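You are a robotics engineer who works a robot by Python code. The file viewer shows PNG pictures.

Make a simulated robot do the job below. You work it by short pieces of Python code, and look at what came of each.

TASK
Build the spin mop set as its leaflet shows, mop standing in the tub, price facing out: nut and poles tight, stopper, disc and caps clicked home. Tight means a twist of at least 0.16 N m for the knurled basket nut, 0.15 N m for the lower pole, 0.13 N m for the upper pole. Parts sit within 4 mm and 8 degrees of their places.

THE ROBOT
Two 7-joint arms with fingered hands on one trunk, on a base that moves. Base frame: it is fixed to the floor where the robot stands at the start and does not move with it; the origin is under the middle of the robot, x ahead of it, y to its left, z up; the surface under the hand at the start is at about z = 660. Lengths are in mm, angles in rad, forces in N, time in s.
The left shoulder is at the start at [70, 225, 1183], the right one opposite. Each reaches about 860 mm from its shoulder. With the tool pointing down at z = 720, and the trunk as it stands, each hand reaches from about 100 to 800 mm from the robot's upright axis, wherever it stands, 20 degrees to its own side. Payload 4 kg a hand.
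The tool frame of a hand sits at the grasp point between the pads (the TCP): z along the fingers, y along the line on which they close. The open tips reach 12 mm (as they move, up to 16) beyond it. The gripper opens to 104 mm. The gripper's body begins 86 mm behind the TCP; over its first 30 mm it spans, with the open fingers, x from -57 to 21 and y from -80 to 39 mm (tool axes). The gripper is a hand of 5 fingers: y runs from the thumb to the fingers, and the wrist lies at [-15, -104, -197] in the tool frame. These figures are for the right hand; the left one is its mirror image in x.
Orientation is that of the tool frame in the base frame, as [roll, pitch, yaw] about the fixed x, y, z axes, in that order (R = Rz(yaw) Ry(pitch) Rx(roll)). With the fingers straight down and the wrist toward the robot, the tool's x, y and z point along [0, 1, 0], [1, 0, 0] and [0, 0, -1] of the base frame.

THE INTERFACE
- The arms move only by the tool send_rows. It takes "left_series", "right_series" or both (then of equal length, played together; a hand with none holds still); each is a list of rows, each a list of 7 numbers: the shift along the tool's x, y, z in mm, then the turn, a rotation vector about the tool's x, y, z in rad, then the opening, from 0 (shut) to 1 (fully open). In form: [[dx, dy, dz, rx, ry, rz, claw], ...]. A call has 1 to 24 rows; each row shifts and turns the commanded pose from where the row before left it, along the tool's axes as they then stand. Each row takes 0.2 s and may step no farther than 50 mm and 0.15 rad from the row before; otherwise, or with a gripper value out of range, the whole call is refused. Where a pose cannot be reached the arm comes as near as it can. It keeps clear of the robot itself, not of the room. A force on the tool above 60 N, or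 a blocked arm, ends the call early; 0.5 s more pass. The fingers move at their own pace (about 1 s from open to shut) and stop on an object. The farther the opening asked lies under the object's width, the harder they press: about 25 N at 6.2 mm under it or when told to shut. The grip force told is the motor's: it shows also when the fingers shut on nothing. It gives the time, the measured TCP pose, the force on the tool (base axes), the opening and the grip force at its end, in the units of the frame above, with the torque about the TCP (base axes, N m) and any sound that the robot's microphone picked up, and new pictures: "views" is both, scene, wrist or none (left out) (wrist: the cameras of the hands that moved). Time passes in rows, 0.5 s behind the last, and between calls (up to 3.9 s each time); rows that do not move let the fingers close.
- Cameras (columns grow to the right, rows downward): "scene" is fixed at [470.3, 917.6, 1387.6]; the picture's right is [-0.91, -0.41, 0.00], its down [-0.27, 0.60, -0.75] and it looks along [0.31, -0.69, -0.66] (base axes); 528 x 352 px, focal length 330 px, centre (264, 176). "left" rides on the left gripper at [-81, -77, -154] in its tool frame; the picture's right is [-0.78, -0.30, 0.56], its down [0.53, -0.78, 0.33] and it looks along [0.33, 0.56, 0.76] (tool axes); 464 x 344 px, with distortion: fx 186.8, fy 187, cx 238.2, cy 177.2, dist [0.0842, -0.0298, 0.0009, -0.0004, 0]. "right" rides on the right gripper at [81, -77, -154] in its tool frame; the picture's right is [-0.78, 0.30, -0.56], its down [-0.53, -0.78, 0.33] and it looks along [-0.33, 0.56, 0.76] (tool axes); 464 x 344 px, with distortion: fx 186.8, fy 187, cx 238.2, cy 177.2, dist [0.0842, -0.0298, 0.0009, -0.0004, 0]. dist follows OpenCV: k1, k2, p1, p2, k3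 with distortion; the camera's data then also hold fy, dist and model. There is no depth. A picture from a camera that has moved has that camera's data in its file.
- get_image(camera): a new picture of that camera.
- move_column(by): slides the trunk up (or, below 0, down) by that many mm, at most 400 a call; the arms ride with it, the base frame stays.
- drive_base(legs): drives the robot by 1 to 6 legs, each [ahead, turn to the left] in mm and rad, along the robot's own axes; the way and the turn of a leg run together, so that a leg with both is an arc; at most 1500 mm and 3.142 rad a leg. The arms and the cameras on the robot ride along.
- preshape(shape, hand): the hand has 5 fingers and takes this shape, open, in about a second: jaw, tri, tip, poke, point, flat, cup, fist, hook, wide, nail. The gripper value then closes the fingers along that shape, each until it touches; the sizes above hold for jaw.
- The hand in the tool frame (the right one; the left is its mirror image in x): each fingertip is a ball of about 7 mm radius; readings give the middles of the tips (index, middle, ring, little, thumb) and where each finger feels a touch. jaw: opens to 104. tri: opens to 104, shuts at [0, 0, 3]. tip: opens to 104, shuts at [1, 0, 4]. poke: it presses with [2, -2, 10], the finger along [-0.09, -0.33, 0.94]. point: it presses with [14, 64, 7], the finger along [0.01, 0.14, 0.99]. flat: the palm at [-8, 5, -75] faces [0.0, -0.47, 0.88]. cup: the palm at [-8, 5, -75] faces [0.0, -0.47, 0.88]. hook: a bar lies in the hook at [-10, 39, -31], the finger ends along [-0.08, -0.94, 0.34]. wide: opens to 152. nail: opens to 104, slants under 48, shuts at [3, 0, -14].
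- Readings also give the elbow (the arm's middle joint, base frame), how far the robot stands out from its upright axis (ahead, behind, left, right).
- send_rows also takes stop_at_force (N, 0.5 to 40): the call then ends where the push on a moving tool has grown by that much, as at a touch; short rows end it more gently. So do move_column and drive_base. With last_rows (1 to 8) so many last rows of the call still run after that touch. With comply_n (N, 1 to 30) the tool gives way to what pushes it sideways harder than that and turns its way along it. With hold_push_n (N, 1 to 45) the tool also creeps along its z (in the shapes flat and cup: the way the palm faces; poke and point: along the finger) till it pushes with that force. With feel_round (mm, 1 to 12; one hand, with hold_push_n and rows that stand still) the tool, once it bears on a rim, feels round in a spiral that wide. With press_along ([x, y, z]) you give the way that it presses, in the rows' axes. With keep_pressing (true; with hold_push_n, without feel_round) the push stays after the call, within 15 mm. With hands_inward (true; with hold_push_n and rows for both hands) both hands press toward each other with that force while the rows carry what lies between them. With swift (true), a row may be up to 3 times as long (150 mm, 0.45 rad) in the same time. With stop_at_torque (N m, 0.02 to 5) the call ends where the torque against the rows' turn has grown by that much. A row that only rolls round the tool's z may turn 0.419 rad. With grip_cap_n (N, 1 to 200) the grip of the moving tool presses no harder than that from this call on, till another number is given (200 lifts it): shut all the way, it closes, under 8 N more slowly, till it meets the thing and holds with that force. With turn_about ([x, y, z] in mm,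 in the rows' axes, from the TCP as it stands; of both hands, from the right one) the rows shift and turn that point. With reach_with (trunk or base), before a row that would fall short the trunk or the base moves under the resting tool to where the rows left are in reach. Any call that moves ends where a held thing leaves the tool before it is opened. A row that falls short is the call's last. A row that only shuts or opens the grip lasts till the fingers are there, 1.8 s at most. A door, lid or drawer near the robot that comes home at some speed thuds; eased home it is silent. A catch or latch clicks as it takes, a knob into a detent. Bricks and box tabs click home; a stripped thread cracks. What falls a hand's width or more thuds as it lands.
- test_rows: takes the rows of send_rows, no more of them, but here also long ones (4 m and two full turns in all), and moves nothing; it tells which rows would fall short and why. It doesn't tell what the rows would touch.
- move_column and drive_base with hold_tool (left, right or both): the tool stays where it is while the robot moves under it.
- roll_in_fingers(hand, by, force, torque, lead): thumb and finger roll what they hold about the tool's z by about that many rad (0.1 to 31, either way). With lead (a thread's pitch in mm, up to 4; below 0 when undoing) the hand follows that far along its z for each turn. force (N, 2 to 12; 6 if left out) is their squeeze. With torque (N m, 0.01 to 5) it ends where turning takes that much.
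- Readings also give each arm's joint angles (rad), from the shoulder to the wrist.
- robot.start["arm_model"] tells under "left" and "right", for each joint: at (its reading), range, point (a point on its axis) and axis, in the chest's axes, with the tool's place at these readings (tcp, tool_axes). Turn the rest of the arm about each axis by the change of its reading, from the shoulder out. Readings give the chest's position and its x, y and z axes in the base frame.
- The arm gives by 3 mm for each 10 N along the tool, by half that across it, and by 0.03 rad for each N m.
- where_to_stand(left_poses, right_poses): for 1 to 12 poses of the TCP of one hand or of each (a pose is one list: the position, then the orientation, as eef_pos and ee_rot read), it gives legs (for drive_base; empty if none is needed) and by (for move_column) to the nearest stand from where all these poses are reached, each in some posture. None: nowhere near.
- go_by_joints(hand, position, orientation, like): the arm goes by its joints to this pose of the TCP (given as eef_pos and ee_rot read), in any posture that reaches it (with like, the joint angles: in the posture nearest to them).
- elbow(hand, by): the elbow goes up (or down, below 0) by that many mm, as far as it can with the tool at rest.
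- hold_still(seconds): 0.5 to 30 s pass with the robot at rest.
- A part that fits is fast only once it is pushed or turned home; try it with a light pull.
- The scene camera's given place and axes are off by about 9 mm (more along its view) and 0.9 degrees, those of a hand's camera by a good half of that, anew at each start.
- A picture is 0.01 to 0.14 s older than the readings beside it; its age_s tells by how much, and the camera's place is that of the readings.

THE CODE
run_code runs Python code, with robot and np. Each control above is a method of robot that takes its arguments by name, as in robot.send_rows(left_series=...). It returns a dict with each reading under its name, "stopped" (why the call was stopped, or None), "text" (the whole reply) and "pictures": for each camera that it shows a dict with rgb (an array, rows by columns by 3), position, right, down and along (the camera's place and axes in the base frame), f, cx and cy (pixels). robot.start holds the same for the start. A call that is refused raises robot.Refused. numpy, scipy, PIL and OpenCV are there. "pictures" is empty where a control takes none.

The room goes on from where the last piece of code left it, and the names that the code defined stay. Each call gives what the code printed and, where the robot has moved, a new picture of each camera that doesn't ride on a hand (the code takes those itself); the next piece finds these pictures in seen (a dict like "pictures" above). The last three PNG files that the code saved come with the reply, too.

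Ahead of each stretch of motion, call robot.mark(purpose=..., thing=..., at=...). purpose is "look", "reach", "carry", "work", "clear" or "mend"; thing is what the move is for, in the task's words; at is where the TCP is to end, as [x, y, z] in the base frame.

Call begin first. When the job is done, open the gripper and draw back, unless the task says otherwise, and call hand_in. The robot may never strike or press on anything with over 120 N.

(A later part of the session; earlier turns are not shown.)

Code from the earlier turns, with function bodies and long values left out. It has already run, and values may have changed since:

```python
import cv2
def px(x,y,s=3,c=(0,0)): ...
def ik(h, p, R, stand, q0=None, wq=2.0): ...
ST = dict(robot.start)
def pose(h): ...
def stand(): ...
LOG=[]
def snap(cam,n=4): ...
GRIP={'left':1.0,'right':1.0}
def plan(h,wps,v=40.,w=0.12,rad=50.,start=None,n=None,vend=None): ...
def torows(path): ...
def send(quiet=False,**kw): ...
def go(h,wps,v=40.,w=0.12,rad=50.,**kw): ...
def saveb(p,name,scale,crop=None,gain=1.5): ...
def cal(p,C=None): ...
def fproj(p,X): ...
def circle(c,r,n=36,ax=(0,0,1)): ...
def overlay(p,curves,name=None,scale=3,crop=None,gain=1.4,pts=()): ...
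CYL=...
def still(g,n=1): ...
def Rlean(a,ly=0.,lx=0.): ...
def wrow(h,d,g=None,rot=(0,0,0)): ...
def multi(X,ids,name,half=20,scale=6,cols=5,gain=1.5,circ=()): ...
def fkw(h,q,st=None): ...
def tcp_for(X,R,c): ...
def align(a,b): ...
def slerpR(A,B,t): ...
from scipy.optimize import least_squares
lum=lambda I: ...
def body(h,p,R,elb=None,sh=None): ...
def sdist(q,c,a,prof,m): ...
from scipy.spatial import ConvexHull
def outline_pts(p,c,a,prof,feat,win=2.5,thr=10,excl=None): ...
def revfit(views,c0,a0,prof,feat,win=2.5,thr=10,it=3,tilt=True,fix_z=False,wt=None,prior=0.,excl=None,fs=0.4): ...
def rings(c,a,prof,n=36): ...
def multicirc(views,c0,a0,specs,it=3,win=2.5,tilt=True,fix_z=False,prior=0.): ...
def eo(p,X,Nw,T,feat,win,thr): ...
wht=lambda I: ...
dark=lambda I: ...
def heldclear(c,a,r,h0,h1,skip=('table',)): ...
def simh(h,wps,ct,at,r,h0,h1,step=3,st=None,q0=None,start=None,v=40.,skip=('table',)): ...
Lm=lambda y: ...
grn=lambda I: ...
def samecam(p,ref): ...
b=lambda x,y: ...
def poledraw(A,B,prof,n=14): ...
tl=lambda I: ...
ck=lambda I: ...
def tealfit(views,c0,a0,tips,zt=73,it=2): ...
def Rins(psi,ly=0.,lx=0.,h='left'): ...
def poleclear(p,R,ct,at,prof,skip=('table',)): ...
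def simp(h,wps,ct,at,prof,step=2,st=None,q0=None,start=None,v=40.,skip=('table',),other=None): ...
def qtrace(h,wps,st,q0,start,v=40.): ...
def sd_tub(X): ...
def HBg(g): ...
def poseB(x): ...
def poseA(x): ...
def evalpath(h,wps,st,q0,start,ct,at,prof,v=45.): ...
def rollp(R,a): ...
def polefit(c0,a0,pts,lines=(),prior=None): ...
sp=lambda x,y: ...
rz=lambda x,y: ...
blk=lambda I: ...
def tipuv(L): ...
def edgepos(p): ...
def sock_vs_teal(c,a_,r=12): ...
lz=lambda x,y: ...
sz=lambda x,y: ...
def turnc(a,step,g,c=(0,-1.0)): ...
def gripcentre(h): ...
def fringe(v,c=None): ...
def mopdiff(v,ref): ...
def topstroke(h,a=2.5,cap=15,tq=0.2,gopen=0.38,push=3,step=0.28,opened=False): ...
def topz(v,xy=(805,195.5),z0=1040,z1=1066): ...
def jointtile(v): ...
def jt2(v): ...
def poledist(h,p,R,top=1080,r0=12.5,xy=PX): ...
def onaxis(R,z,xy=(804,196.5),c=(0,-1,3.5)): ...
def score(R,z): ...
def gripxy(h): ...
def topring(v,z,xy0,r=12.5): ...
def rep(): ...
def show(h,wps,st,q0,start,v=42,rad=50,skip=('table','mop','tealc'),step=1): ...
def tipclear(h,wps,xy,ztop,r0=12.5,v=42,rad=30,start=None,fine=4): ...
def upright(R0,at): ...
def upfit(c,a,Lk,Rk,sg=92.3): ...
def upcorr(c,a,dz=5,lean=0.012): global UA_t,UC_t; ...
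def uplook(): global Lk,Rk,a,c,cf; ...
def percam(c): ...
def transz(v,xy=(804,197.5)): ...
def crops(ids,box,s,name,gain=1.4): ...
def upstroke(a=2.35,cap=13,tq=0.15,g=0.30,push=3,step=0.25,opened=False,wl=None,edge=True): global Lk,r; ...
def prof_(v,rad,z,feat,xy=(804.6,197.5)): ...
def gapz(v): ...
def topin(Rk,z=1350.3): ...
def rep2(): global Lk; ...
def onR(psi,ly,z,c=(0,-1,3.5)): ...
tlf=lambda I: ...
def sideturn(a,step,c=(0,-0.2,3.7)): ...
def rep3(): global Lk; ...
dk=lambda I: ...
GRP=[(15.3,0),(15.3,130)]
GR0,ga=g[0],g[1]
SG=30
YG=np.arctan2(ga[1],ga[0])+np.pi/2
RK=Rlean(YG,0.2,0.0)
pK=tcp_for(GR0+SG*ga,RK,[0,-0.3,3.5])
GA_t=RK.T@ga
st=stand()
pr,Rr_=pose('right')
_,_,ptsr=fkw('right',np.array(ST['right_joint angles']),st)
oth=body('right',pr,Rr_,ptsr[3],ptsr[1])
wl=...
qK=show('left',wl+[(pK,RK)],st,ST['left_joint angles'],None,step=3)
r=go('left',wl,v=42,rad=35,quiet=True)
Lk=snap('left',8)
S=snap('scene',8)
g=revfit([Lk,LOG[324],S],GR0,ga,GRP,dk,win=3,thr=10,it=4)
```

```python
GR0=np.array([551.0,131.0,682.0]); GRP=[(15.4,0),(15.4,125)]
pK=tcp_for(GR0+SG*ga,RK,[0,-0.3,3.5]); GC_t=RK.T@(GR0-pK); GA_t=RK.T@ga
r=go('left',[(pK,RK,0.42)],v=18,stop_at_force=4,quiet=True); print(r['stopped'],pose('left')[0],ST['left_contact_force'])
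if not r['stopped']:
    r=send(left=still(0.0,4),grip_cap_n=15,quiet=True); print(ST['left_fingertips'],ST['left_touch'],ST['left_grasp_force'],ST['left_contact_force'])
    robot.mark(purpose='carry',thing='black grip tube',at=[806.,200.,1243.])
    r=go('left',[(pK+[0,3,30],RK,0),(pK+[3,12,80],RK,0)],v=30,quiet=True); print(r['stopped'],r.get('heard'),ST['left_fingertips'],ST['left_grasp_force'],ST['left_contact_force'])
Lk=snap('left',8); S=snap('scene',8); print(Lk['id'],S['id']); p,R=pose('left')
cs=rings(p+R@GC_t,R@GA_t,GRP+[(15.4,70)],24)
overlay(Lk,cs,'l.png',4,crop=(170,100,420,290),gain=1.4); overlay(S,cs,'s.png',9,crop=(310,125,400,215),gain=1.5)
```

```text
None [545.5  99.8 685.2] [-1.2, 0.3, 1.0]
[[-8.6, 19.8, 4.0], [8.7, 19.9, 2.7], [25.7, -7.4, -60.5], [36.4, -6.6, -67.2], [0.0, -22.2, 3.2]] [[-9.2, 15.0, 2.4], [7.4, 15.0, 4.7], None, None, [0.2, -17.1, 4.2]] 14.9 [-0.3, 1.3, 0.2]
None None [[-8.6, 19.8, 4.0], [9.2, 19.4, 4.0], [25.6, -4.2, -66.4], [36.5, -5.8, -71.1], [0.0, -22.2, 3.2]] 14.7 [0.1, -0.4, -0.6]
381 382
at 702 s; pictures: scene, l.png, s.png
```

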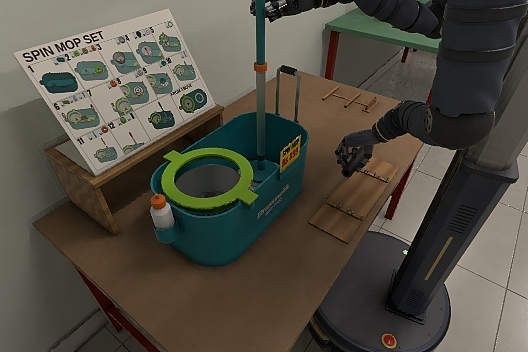

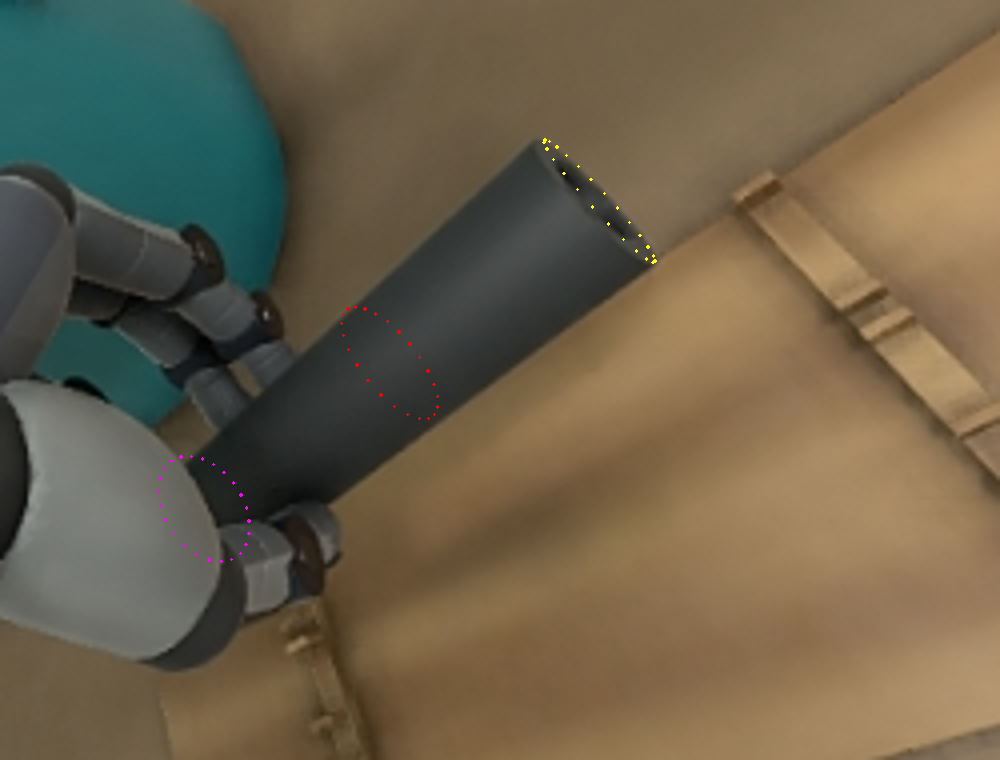

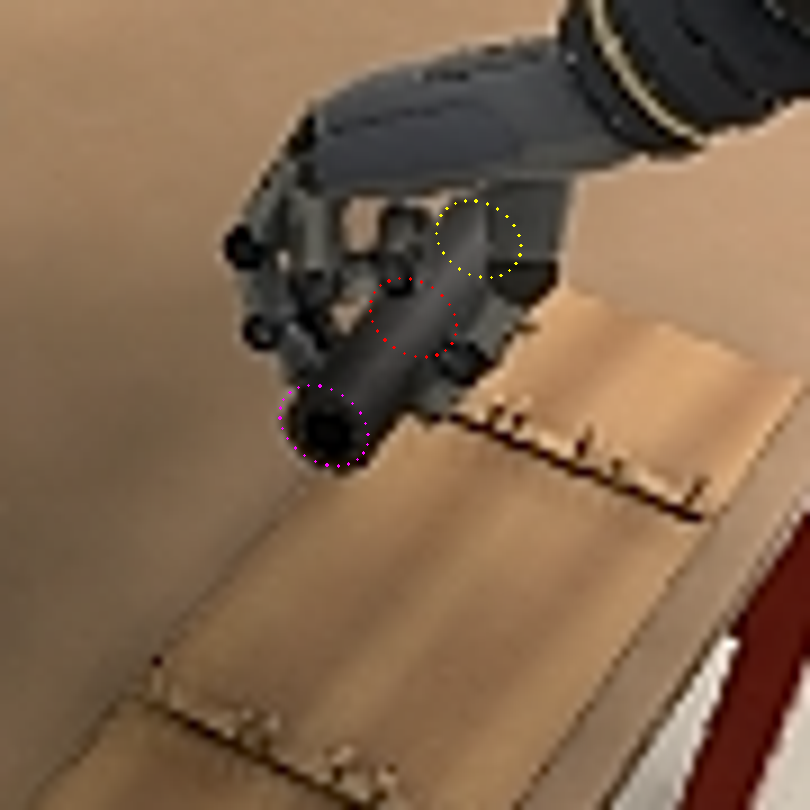

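```python
RI=upright(Rins(-1.9,0.2),GA_t); pI=np.array([804.0,197.0,1367])-RI@GC_t
wI=[([578,195,900],rollp(RK,0.1),0),([640,262,1010],slerpR(rollp(RK,0.2),RI,0.3),0),([730,295,1140],slerpR(rollp(RK,0.2),RI,0.7),0),([792,268,1375],RI,0),(pI+[0,14,12],RI,0),(pI,RI,0)]
simp('left',wI,GC_t,GA_t,[(15.4,0),(15.4,60),(15.4,125)],other=oth,skip=('table','mop','tealc'),step=3,v=42); t=robot.test_rows(left_series=torows(plan('left',wI,v=50,w=0.145))[:24])['text']; print(t[:200])
if t.startswith('every'):
    r=send(left=torows(plan('left',wI,v=42))+still(0,1),quiet=True); print(r['stopped'],r.get('heard'),'out of reach' in r['text'],pose('left')[0],ST['left_joint angles'],ST['left_fingertips'],stand())
    Lk=snap('left',8); Rk=snap('right',10); print(Lk['id'],Rk['id']); p,R=pose('left')
    cs=[np.vstack(rings(p+R@GC_t,R@GA_t,GRP+[(15.4,70)],24)),np.vstack(rings([804,197,1062],[0,0,1.],[(10,0),(10,150),(8.7,220),(8.7,289)],24))]
    overlay(Lk,cs,'l.png',3,gain=1.3); overlay(Rk,cs,'r.png',3,gain=1.3)
```

```text
[548. 114. 764.] e=0 [-0.19  0.14 -1.24  1.32 -0.89 -1.11  1.39] elb [ 379.  375. 1112.] [(79, 'fing', 'tub')] pole (114, 'tub') other 204
[566. 163. 847.] e=0 [-0.21  0.35 -1.19  1.79 -0.69 -1.28  1.12] elb [ 376.  443. 1126.] [(48, 'fing', 'tub')] pole (87, 'tub') other 165
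[604. 223. 946.] e=0 [-0.17  0.67 -1.01  2.25 -0.24 -1.29  0.98] elb [ 402.  537. 1169.] [(49, 'fing', 'card')] pole (57, 'card') other 145
[ 651.  266. 1026.] e=0 [-0.06  1.08 -0.76  2.38  0.47 -0.9   1.  ] elb [ 443.  629. 1267.] [(86, 'fing', 'pole')] pole (86, 'card') other 130
[ 702.  285. 1100.] e=0 [ 0.06  1.33 -0.67  2.25  1.34 -0.48  0.6 ] elb [ 461.  663. 1346.] [(73, 'fing', 'pole')] pole (89, 'pole') other 54
[ 747.  288. 1204.] e=0 [ 0.01  1.32 -0.35  2.15  2.11 -0.6   0.17] elb [ 459.  663. 1347.] [(72, 'fing', 'pole')] pole (58, 'pole') other 86
[ 779.  274. 1324.] e=0 [ 0.23  1.25 -0.28  2.12  2.3  -0.71  0.35] elb [ 483.  656. 1334.] [(67, 'fing', 'pole')] pole (48, 'pole') other 121
[ 805.  208. 1405.] e=0 [ 0.69  1.07 -0.53  2.13  2.05 -0.68  0.8 ] elb [ 559.  628. 1318.] [(38, 'fing', 'pole')] pole (7, 'pole') other 152
[ 805.  200. 1398.] e=0 [ 0.69  1.05 -0.56  2.13  2.01 -0.66  0.81] elb [ 563.  625. 1314.] [(29, 'fing', 'pole')] pole (0, 'pole') other 143
every row is in reach
left fingertips at the last pose, as now bent (base frame): [[819.0, 188.0, 1408.0], [820.0, 191.0, 1390.0], [822.0, 267.0, 1388.0], [824.0, 274.0, 1377.0], [781.0, 204.0, 1399.0
None None False [ 802.3  200.1 1400.9] [0.768, 1.1, -0.66, 2.143, 2.07, -0.595, 0.784] [[-8.6, 19.8, 4.0], [9.0, 18.4, 3.2], [25.6, -4.2, -66.4], [36.5, -5.8, -71.1], [0.1, -21.2, 3.3]] (359.2, 123.2, np.float64(-0.018501589365376984), 1437.5)
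383 384
at 707 s; pictures: scene, l.png, r.png
```

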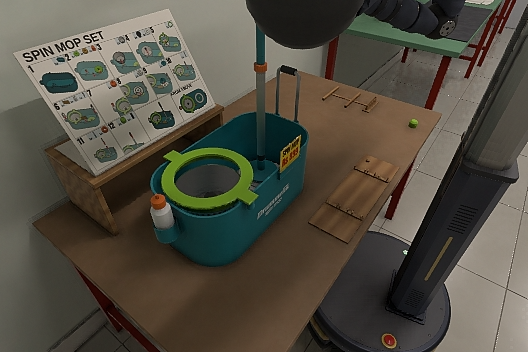

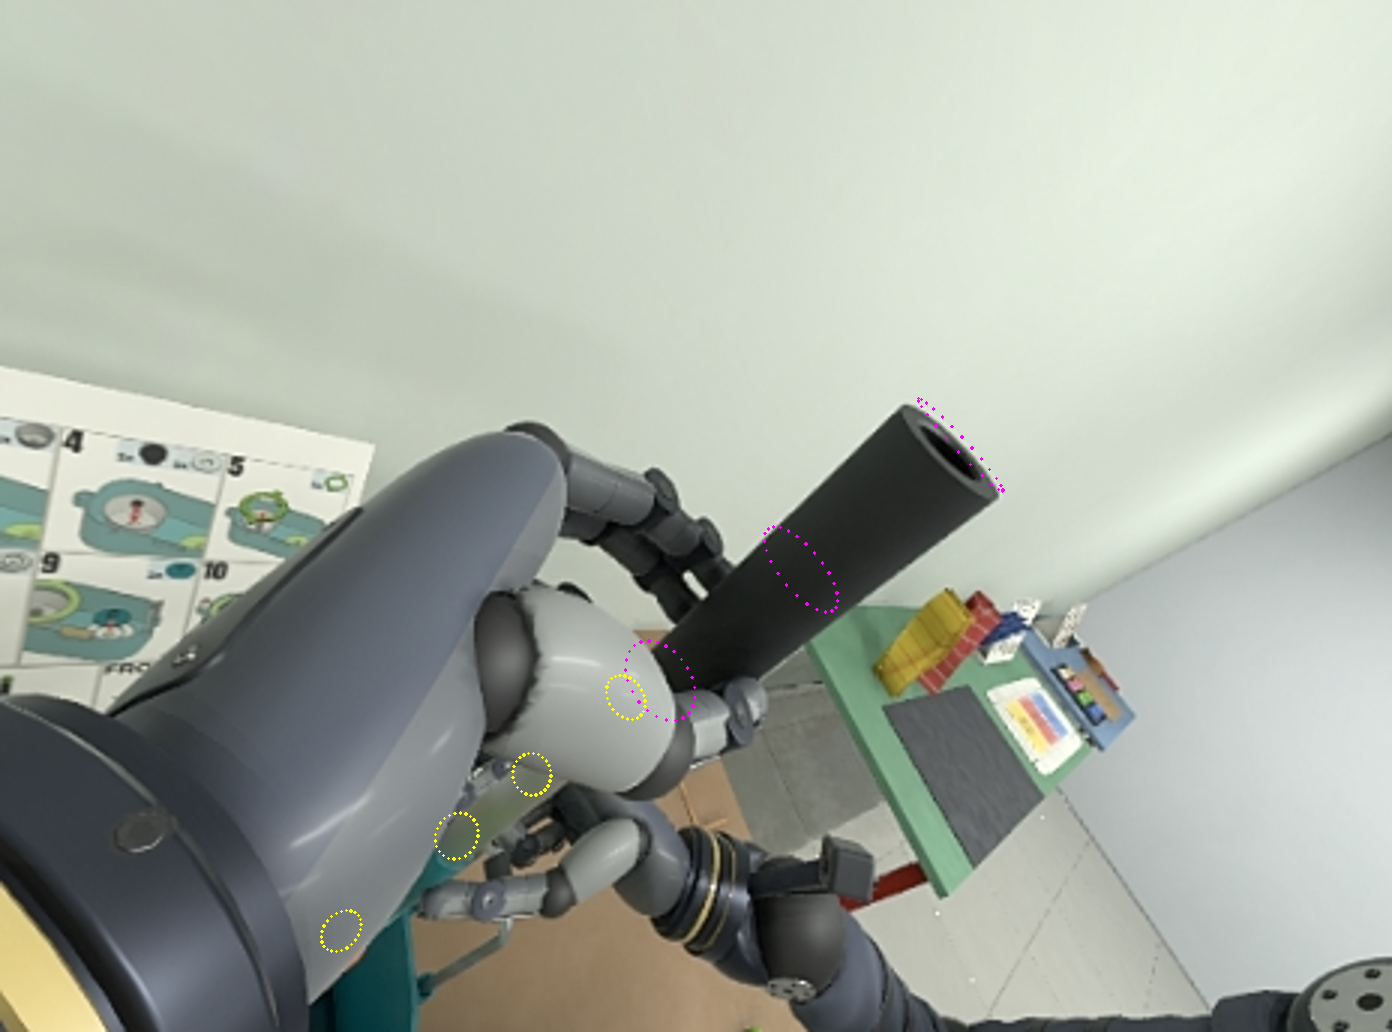

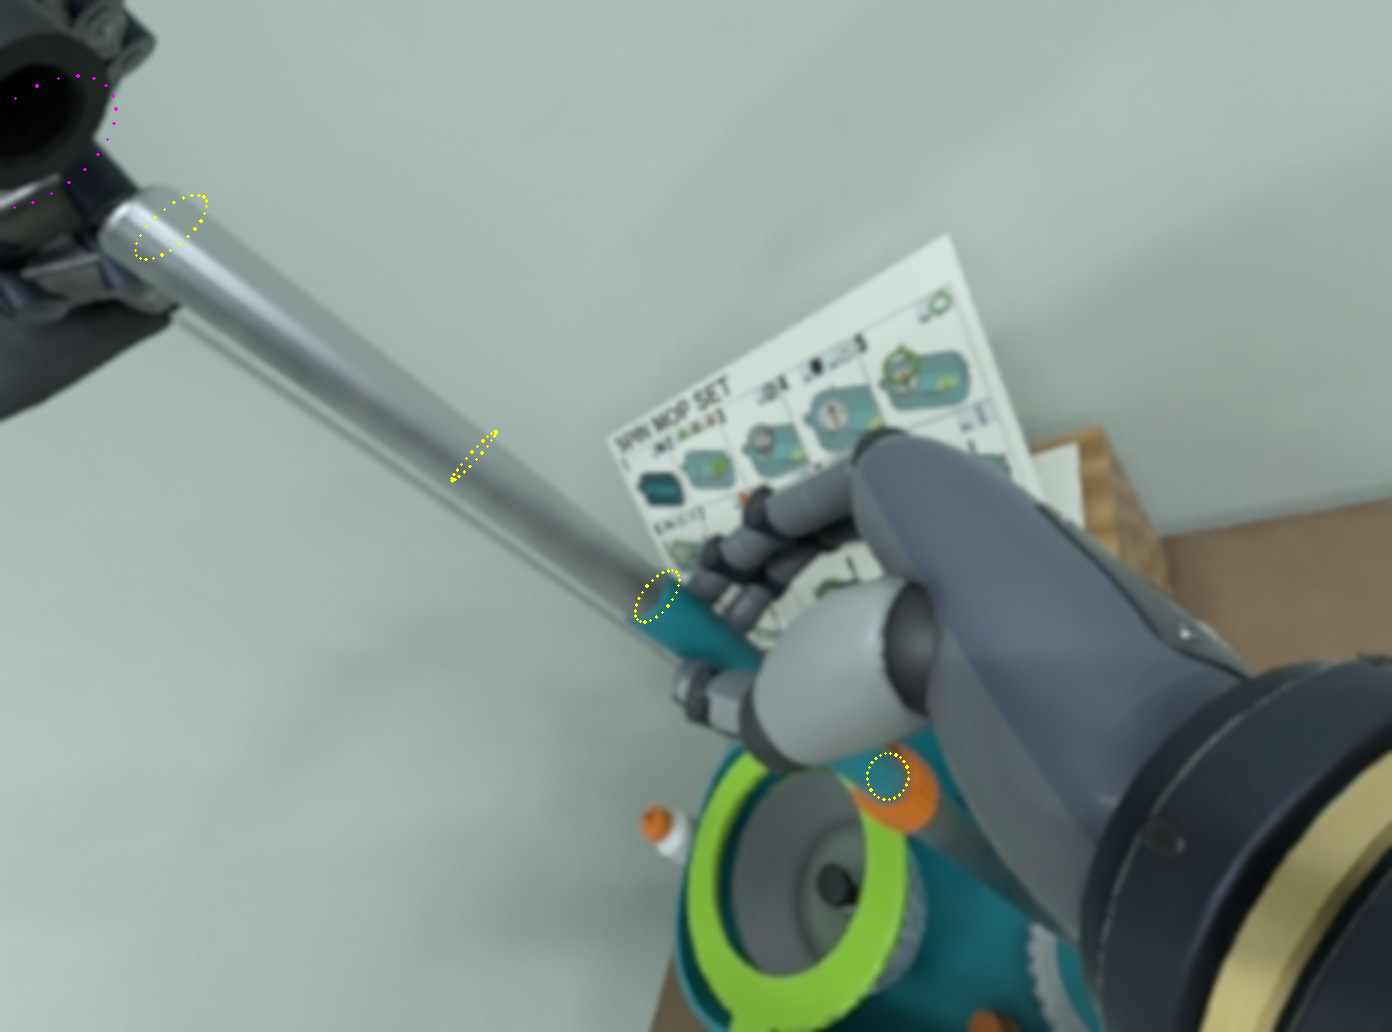

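```python
saveb(Rk,'r.png',12,crop=(0,0,80,100),gain=2.2); saveb(Lk,'l.png',12,crop=(125,245,205,310),gain=1.6); saveb(Lk,'l2.png',12,crop=(285,120,345,180),gain=2.5)
```

```text
at 707 s; pictures: r.png, l.png, l2.png
```

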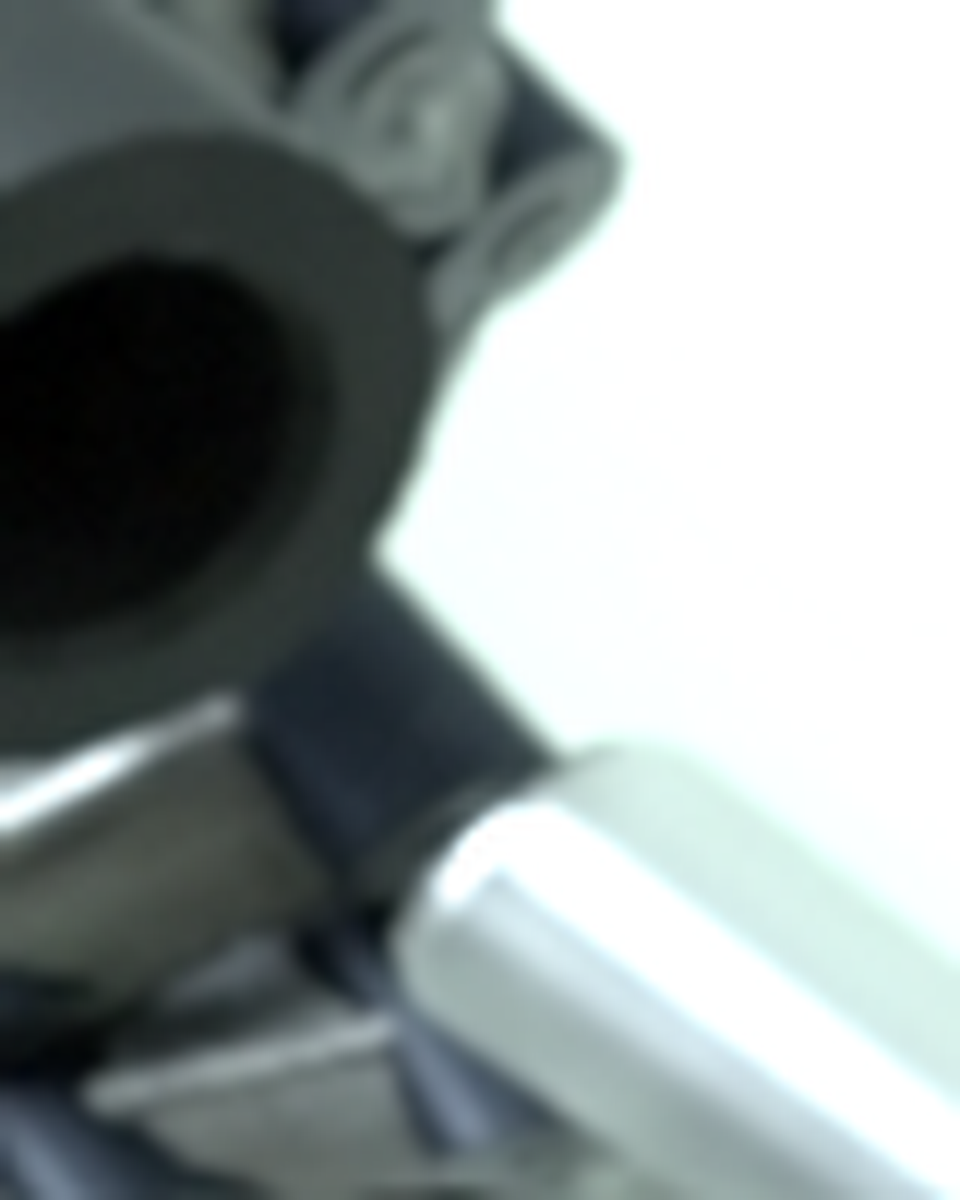

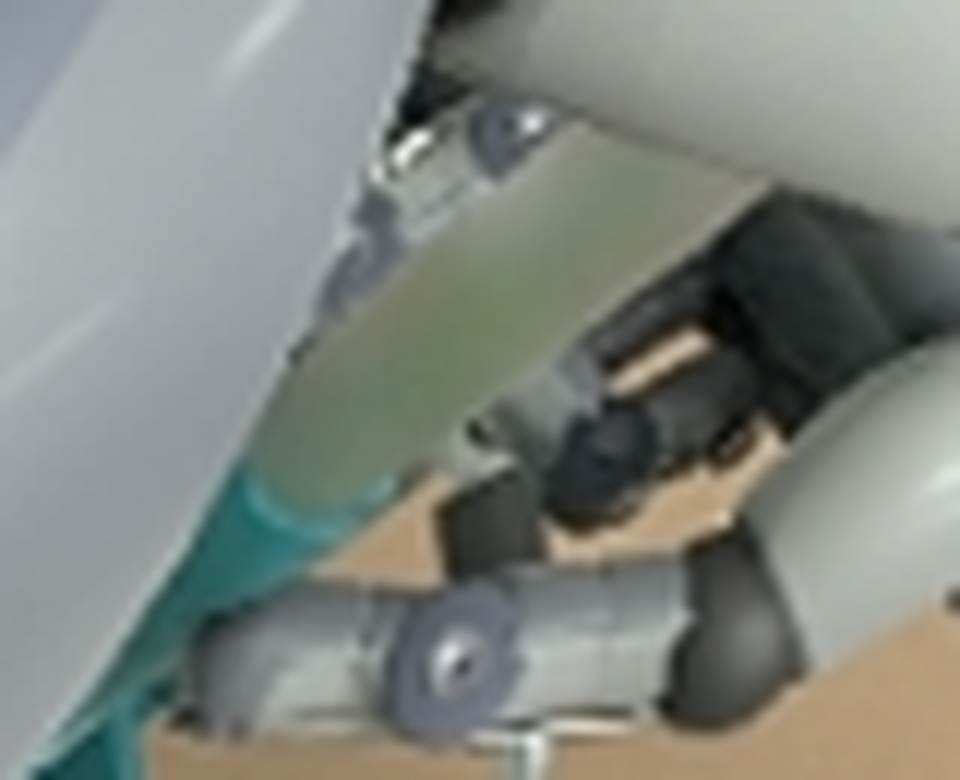

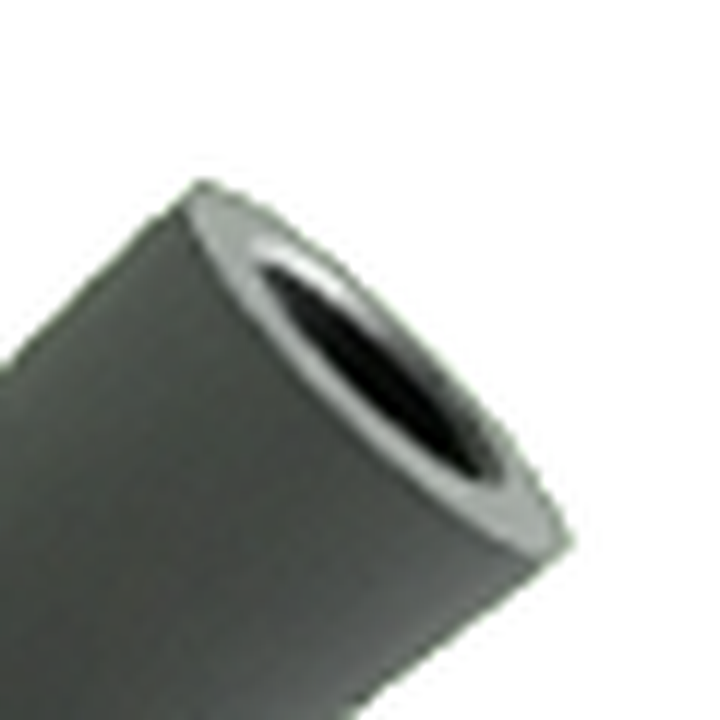

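```python
qL,qR=cal(Lk),cal(Rk)
def ringd(q,c,a,r,m):
    u=fproj(q,circle(c,r,120,a)); H=ConvexHull(u); return (np.array(m)@H.equations[:,:2].T+H.equations[:,2]).max(1)
mo=[px(*m,12) for m in [(0,195),(100,148),(200,132),(300,158),(380,215),(425,290),(438,360),(420,460),(375,550),(300,640),(225,697),(120,735),(0,765)]]
mi=[px(*m,12) for m in [(0,320),(80,270),(160,252),(250,275),(310,330),(335,400),(320,490),(270,560),(190,625),(100,660),(0,672)]]
mt=[px(*m,12,(285,120)) for m in [(200,182),(280,222),(360,282),(440,358),(520,450),(572,540),(535,558),(440,492),(340,400),(250,295),(188,208)]]
p,R=pose('left'); c0=p+R@GC_t; a0=R@GA_t
ms=outline_pts(Lk,c0,a0,[(15.4,50),(15.4,118)],dk,3,25); e0,e1=fproj(qL,np.array([c0+50*a0,c0+118*a0])); t=(ms-e0)@(e1-e0)/((e1-e0)@(e1-e0)); ms=ms[(t>0.05)&(t<0.95)]
def un(x): a=a0+np.r_[x[3],x[4],0]; return c0+x[:3],a/np.linalg.norm(a)
def f(x):
    c,a=un(x); r_,L_,ri=15.4+x[5],123+x[6],10.4+x[7]
    gp=R.T@(c+30*a-p)
    return np.r_[0.5*ringd(qR,c,a,r_,mo),0.5*ringd(qR,c,a,ri,mi),ringd(qL,c+L_*a,a,r_,mt),0.5*sdist(qL,c,a,[(r_,0),(r_,L_)],ms),0.5*(gp[1]+1.2),0.3*(gp[2]-3.5),x[5],0.2*x[6],0.1*x[7]]
s=least_squares(f,np.zeros(8),loss='soft_l1',x_scale=[1,1,1,.01,.01,1,1,1]); ct_,at_=un(s.x); print('tube',ct_,at_,s.x[5:],np.abs(s.fun).mean().round(2),len(ms),R.T@(ct_+30*at_-p))
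# pole
cp0=np.array([804,197,1212.]); ap0=np.array([0,0,1.])
me=outline_pts(Rk,cp0,ap0,[(8.8,10),(8.8,130)],dk,3,6); e0,e1=fproj(qR,np.array([cp0+[0,0,10],cp0+[0,0,130]])); t=(me-e0)@(e1-e0)/((e1-e0)@(e1-e0)); me=me[(t>0.05)&(t<0.92)]
mtop=[px(*m,12) for m in [(395,935),(425,875),(480,810),(560,762),(630,738),(690,748),(420,1000)]]
mle=[px(*m,12,(125,245)) for m in [(770,183),(680,268),(560,358),(450,440),(575,128),(480,203),(400,268),(320,340)]]
def un2(x): a=ap0+np.r_[x[3],x[4],0]; return cp0+x[:3],a/np.linalg.norm(a)
def f2(x):
    c,a=un2(x); r_=8.8+x[5]; L_=140+x[6]
    return np.r_[0.4*sdist(qR,c,a,[(r_,0),(r_,L_)],me),sdist(qR,c,a,[(r_,0),(r_,L_-2),(r_-1.5,L_)],np.array(mtop)),1.5*sdist(qL,c,a,[(r_,0),(r_,L_)],np.array(mle)),fproj(qL,c)[0]-px(318,470,12,(125,245)),fproj(qR,c)[0]-px(657,598,3),2*x[5],0.1*x[6],30*x[3:5]]
s2=least_squares(f2,np.zeros(7),loss='soft_l1',x_scale=[1,1,1,.01,.01,1,1]); cp,ap=un2(s2.x); Lp=140+s2.x[6]; print('pole',cp,ap,'top',cp+Lp*ap,s2.x[5:],np.abs(s2.fun).mean().round(2),len(me))
print('offset',(cp+Lp*ap-ct_).round(1))
def az(q,X): d=(X-q['position'])[:2]; return np.arctan2(d[1],d[0]),np.linalg.norm(d)
cs=rings(ct_,at_,[(15.4+s.x[5],0),(10.4+s.x[7],0),(15.4+s.x[5],123+s.x[6])],48)+rings(cp,ap,[(10,0),(8.8,70),(8.8,Lp-2),(7.3,Lp)],48)
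overlay(Rk,cs,'r.png',8,crop=(0,0,130,130),gain=1.8); overlay(Lk,cs,'l.png',5,crop=(125,120,345,310),gain=1.6)
```

```text
tube [ 797.41  189.89 1370.87] [0.03 0.08 1.  ] [ 0.67 -0.75  0.27] 0.11 94 [-1.53 -1.36  8.52]
pole [ 801.77  197.27 1211.09] [-0.01 -0.01  1.  ] top [ 800.31  196.33 1355.22] [-0.05  4.15] 0.17 127
offset [  2.9   6.4 -15.6]
at 707 s; pictures: r.png, l.png
```

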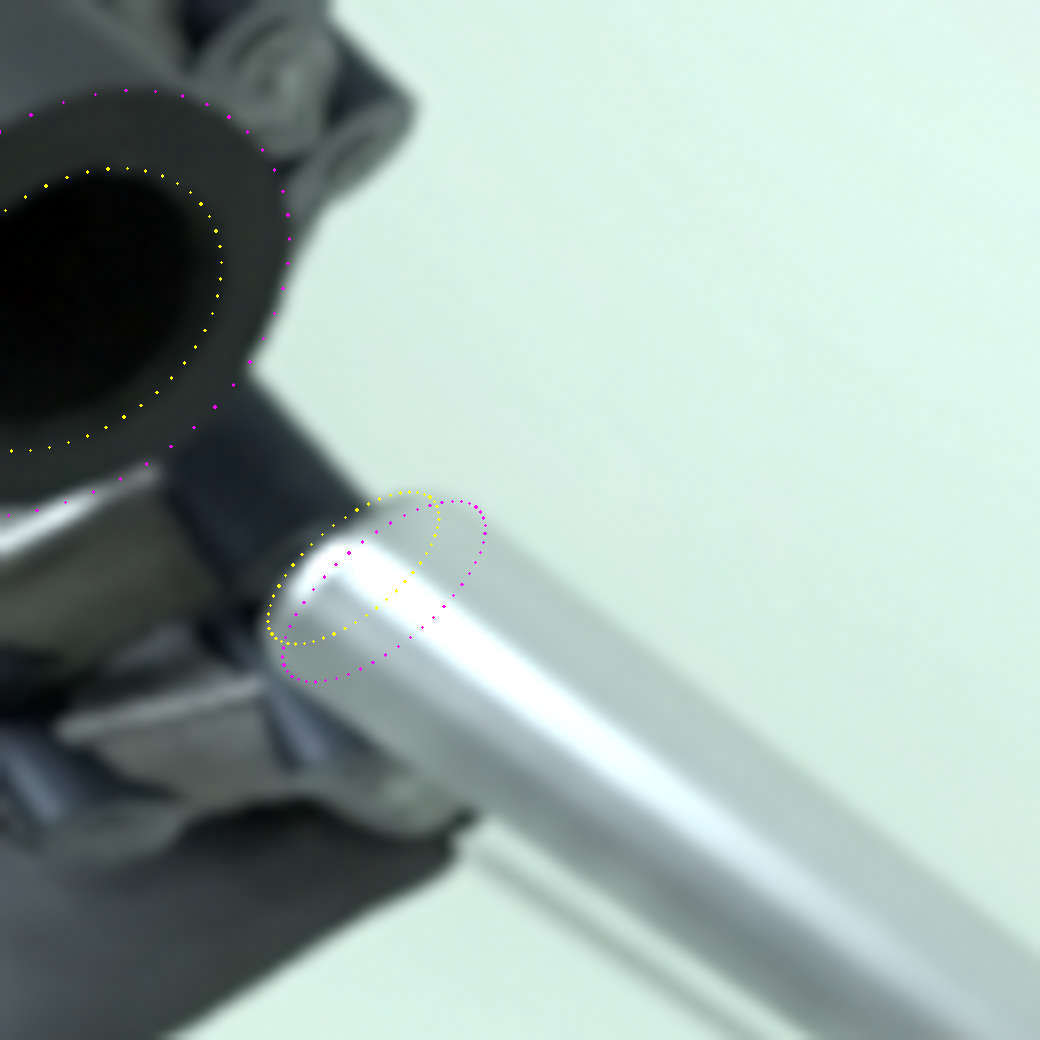

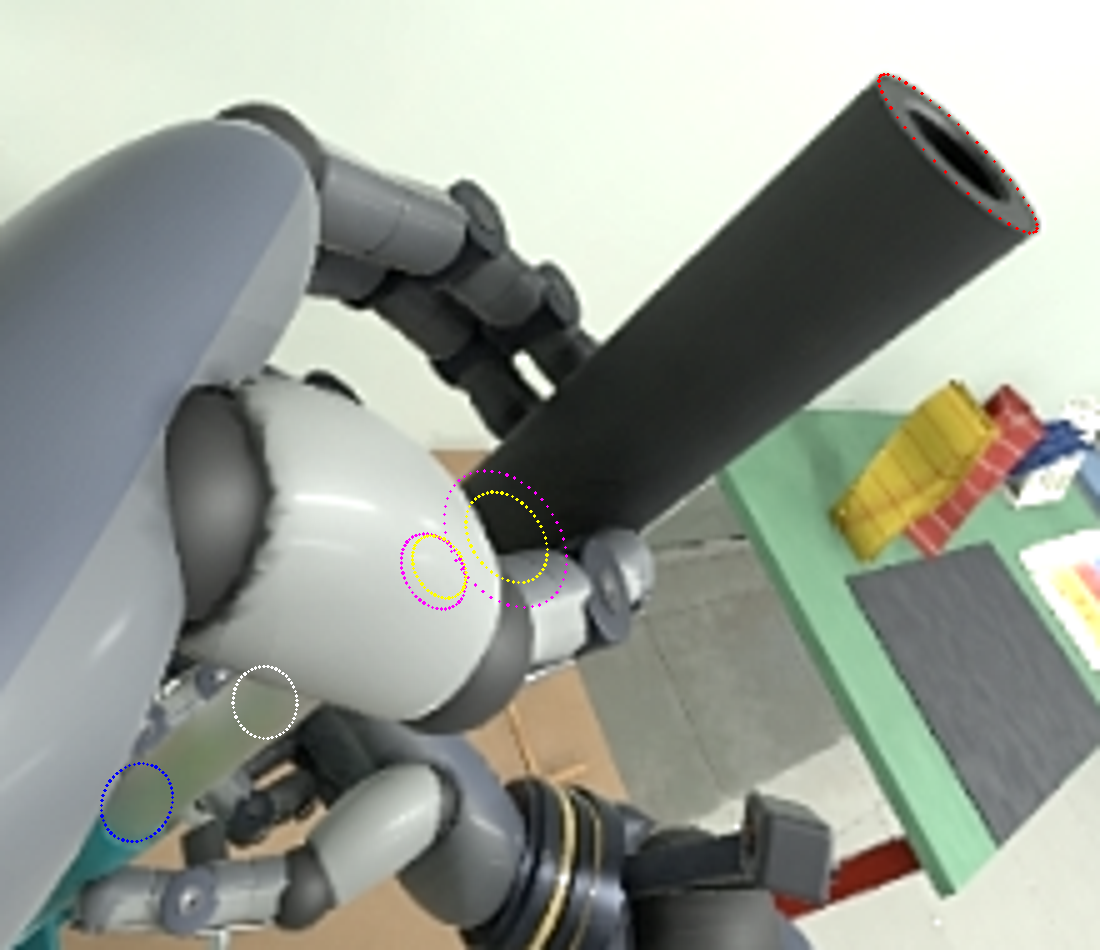

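```python
p,R=pose('left'); want=at_+(np.array([-0.005,0,1.])-at_)*0.8; want/=np.linalg.norm(want)
dR=align(at_,want); R2=dR@R; tgt=ct_+np.array([2.6,5.6,-9.5]); p2=tgt+dR@(p-ct_); print(p2-p)
GC_t=R.T@(ct_-p); GA_t=R.T@at_
r=send(left=torows(plan('left',[(p2,R2,0)],v=4,w=0.025))+still(0,1),quiet=True); print(r['stopped'],pose('left')[0],ST['left_fingertips'],ST['left_contact_force'])
Lk=snap('left',8); Rk=snap('right',10); print(Lk['id'],Rk['id']); p,R=pose('left')
def edgepts(v,c,a,r_,feat,win,thr,sign=1):
    q=cal(v); u=fproj(q,circle(c,r_,60,a)); n=u-u.mean(0); t=np.roll(u,-1,0)-np.roll(u,1,0); nr=np.c_[t[:,1],-t[:,0]]; nr/=np.linalg.norm(nr,axis=1)[:,None]; nr*=np.sign((nr*n).sum(1))[:,None]
    s=np.arange(-win-1,win+1.01,0.25); XY=(u[:,None]+s[None,:,None]*nr[:,None]).astype(np.float32); F=feat(cv2.remap(np.asarray(v['rgb'],np.float32),XY[...,0],XY[...,1],cv2.INTER_CUBIC)); g=sign*(F[:,8:]-F[:,:-8]); k=g.argmax(1)
    ok=(g.max(1)>thr)&(k>0)&(k<g.shape[1]-1)&(u.min(1)>2); return (u+s[4:-4][k][:,None]*nr)[ok]
cs=rings(p+R@GC_t,R@GA_t,[(16.07,0),(10.7,0),(16.07,122.2)],48)+rings(cp,ap,[(10,0),(8.8,70),(8.8,Lp-2),(7.3,Lp)],48)
overlay(Rk,cs,'r.png',12,crop=(0,10,90,105),gain=2.2); overlay(Lk,cs,'l.png',5,crop=(125,120,345,310),gain=1.6)
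```

```text
[ 1.83  3.6  -8.78]
None [ 804.4  204.1 1390.9] [[-8.6, 19.8, 4.0], [9.0, 18.4, 3.2], [25.6, -4.2, -66.4], [36.5, -5.8, -71.1], [0.1, -21.2, 3.3]] [-0.5, -0.2, -0.7]
385 386
at 708 s; pictures: scene, r.png, l.png
```

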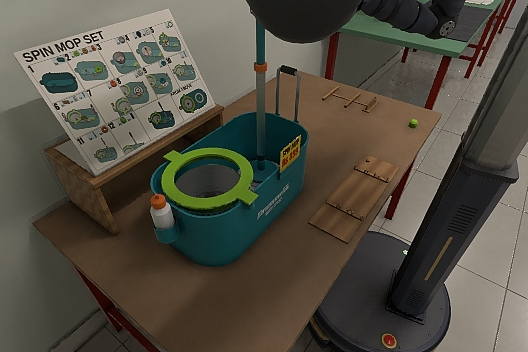

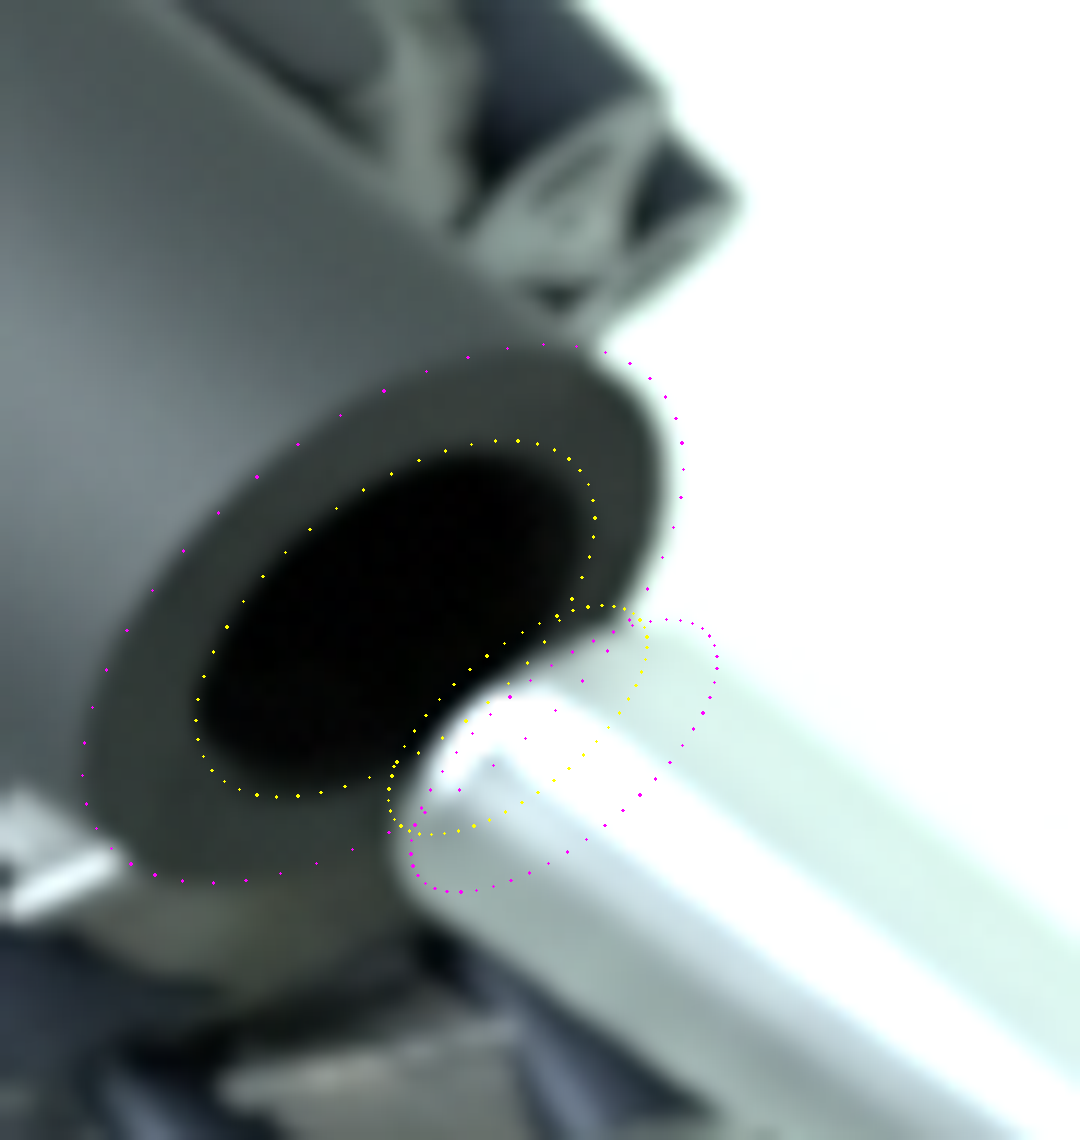

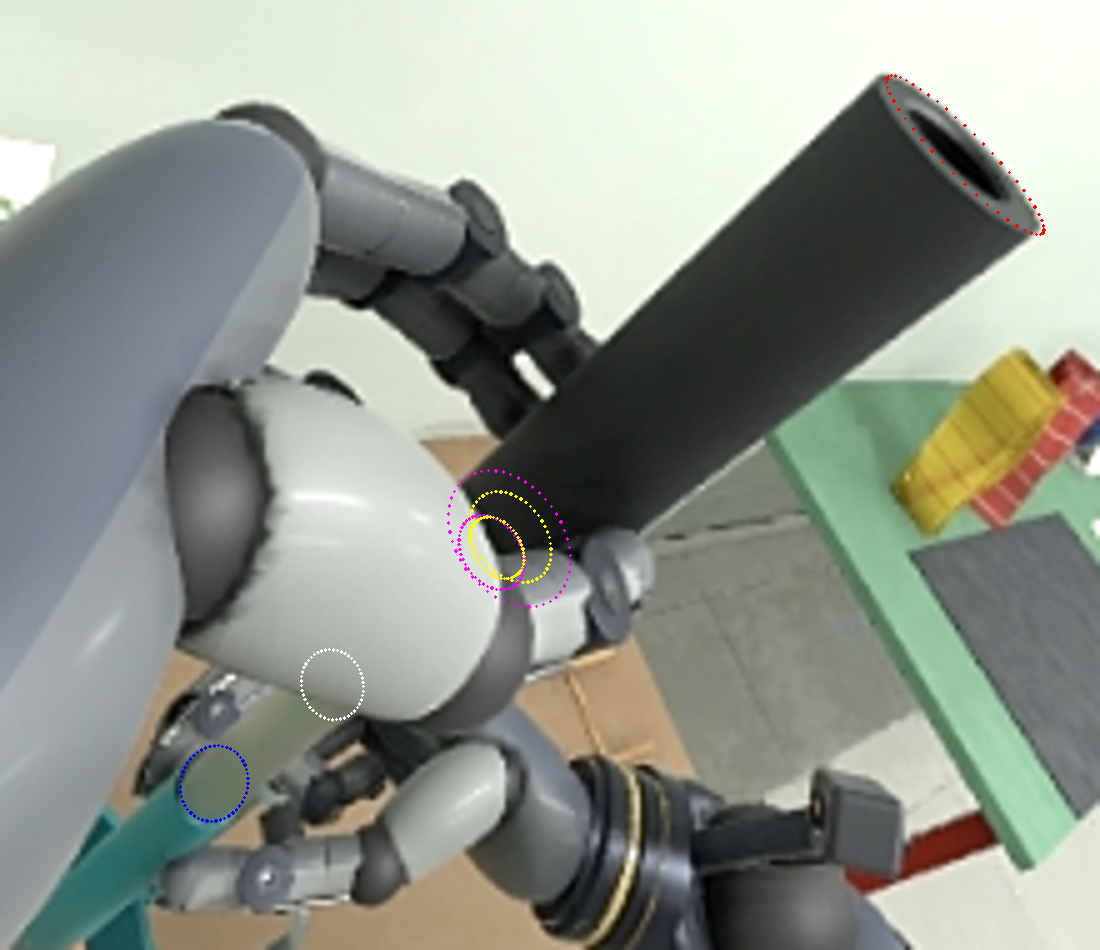

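```python
ST.pop('heard',None)
r=send(left=[wrow('left',[0,0.5,-2.5],0)]+[wrow('left',[0,0,-2.5],0)]*3+[wrow('left',[0,0,-4],0)]*6,stop_at_force=2.2,quiet=True)
print(r['stopped'],r.get('heard'),pose('left')[0],ST['left_fingertips'],'L',ST['left_contact_force'],ST['left_wrist_torque'],'R',ST['right_contact_force'])
Lk=snap('left',8); Rk=snap('right',10); print(Lk['id'],Rk['id']); p,R=pose('left')
cs=rings(p+R@GC_t,R@GA_t,[(16.07,0),(10.7,0),(16.07,122.2)],48)+rings(cp,ap,[(10,0),(8.8,70),(8.8,Lp-2),(7.3,Lp)],48)
overlay(Rk,cs,'r.png',5,crop=(0,0,250,220),gain=1.6); overlay(Lk,cs,'l.png',5,crop=(125,120,345,310),gain=1.6)
```

```text
None None [ 805.5  204.3 1357.7] [[-8.6, 19.8, 4.0], [9.0, 18.4, 3.2], [25.6, -4.2, -66.4], [36.5, -5.8, -71.1], [0.1, -21.2, 3.3]] L [0.7, 0.0, -0.4] [-0.02, -0.02, 0.0] R [-0.7, 0.2, 1.7]
387 388
at 711 s; pictures: scene, r.png, l.png
```

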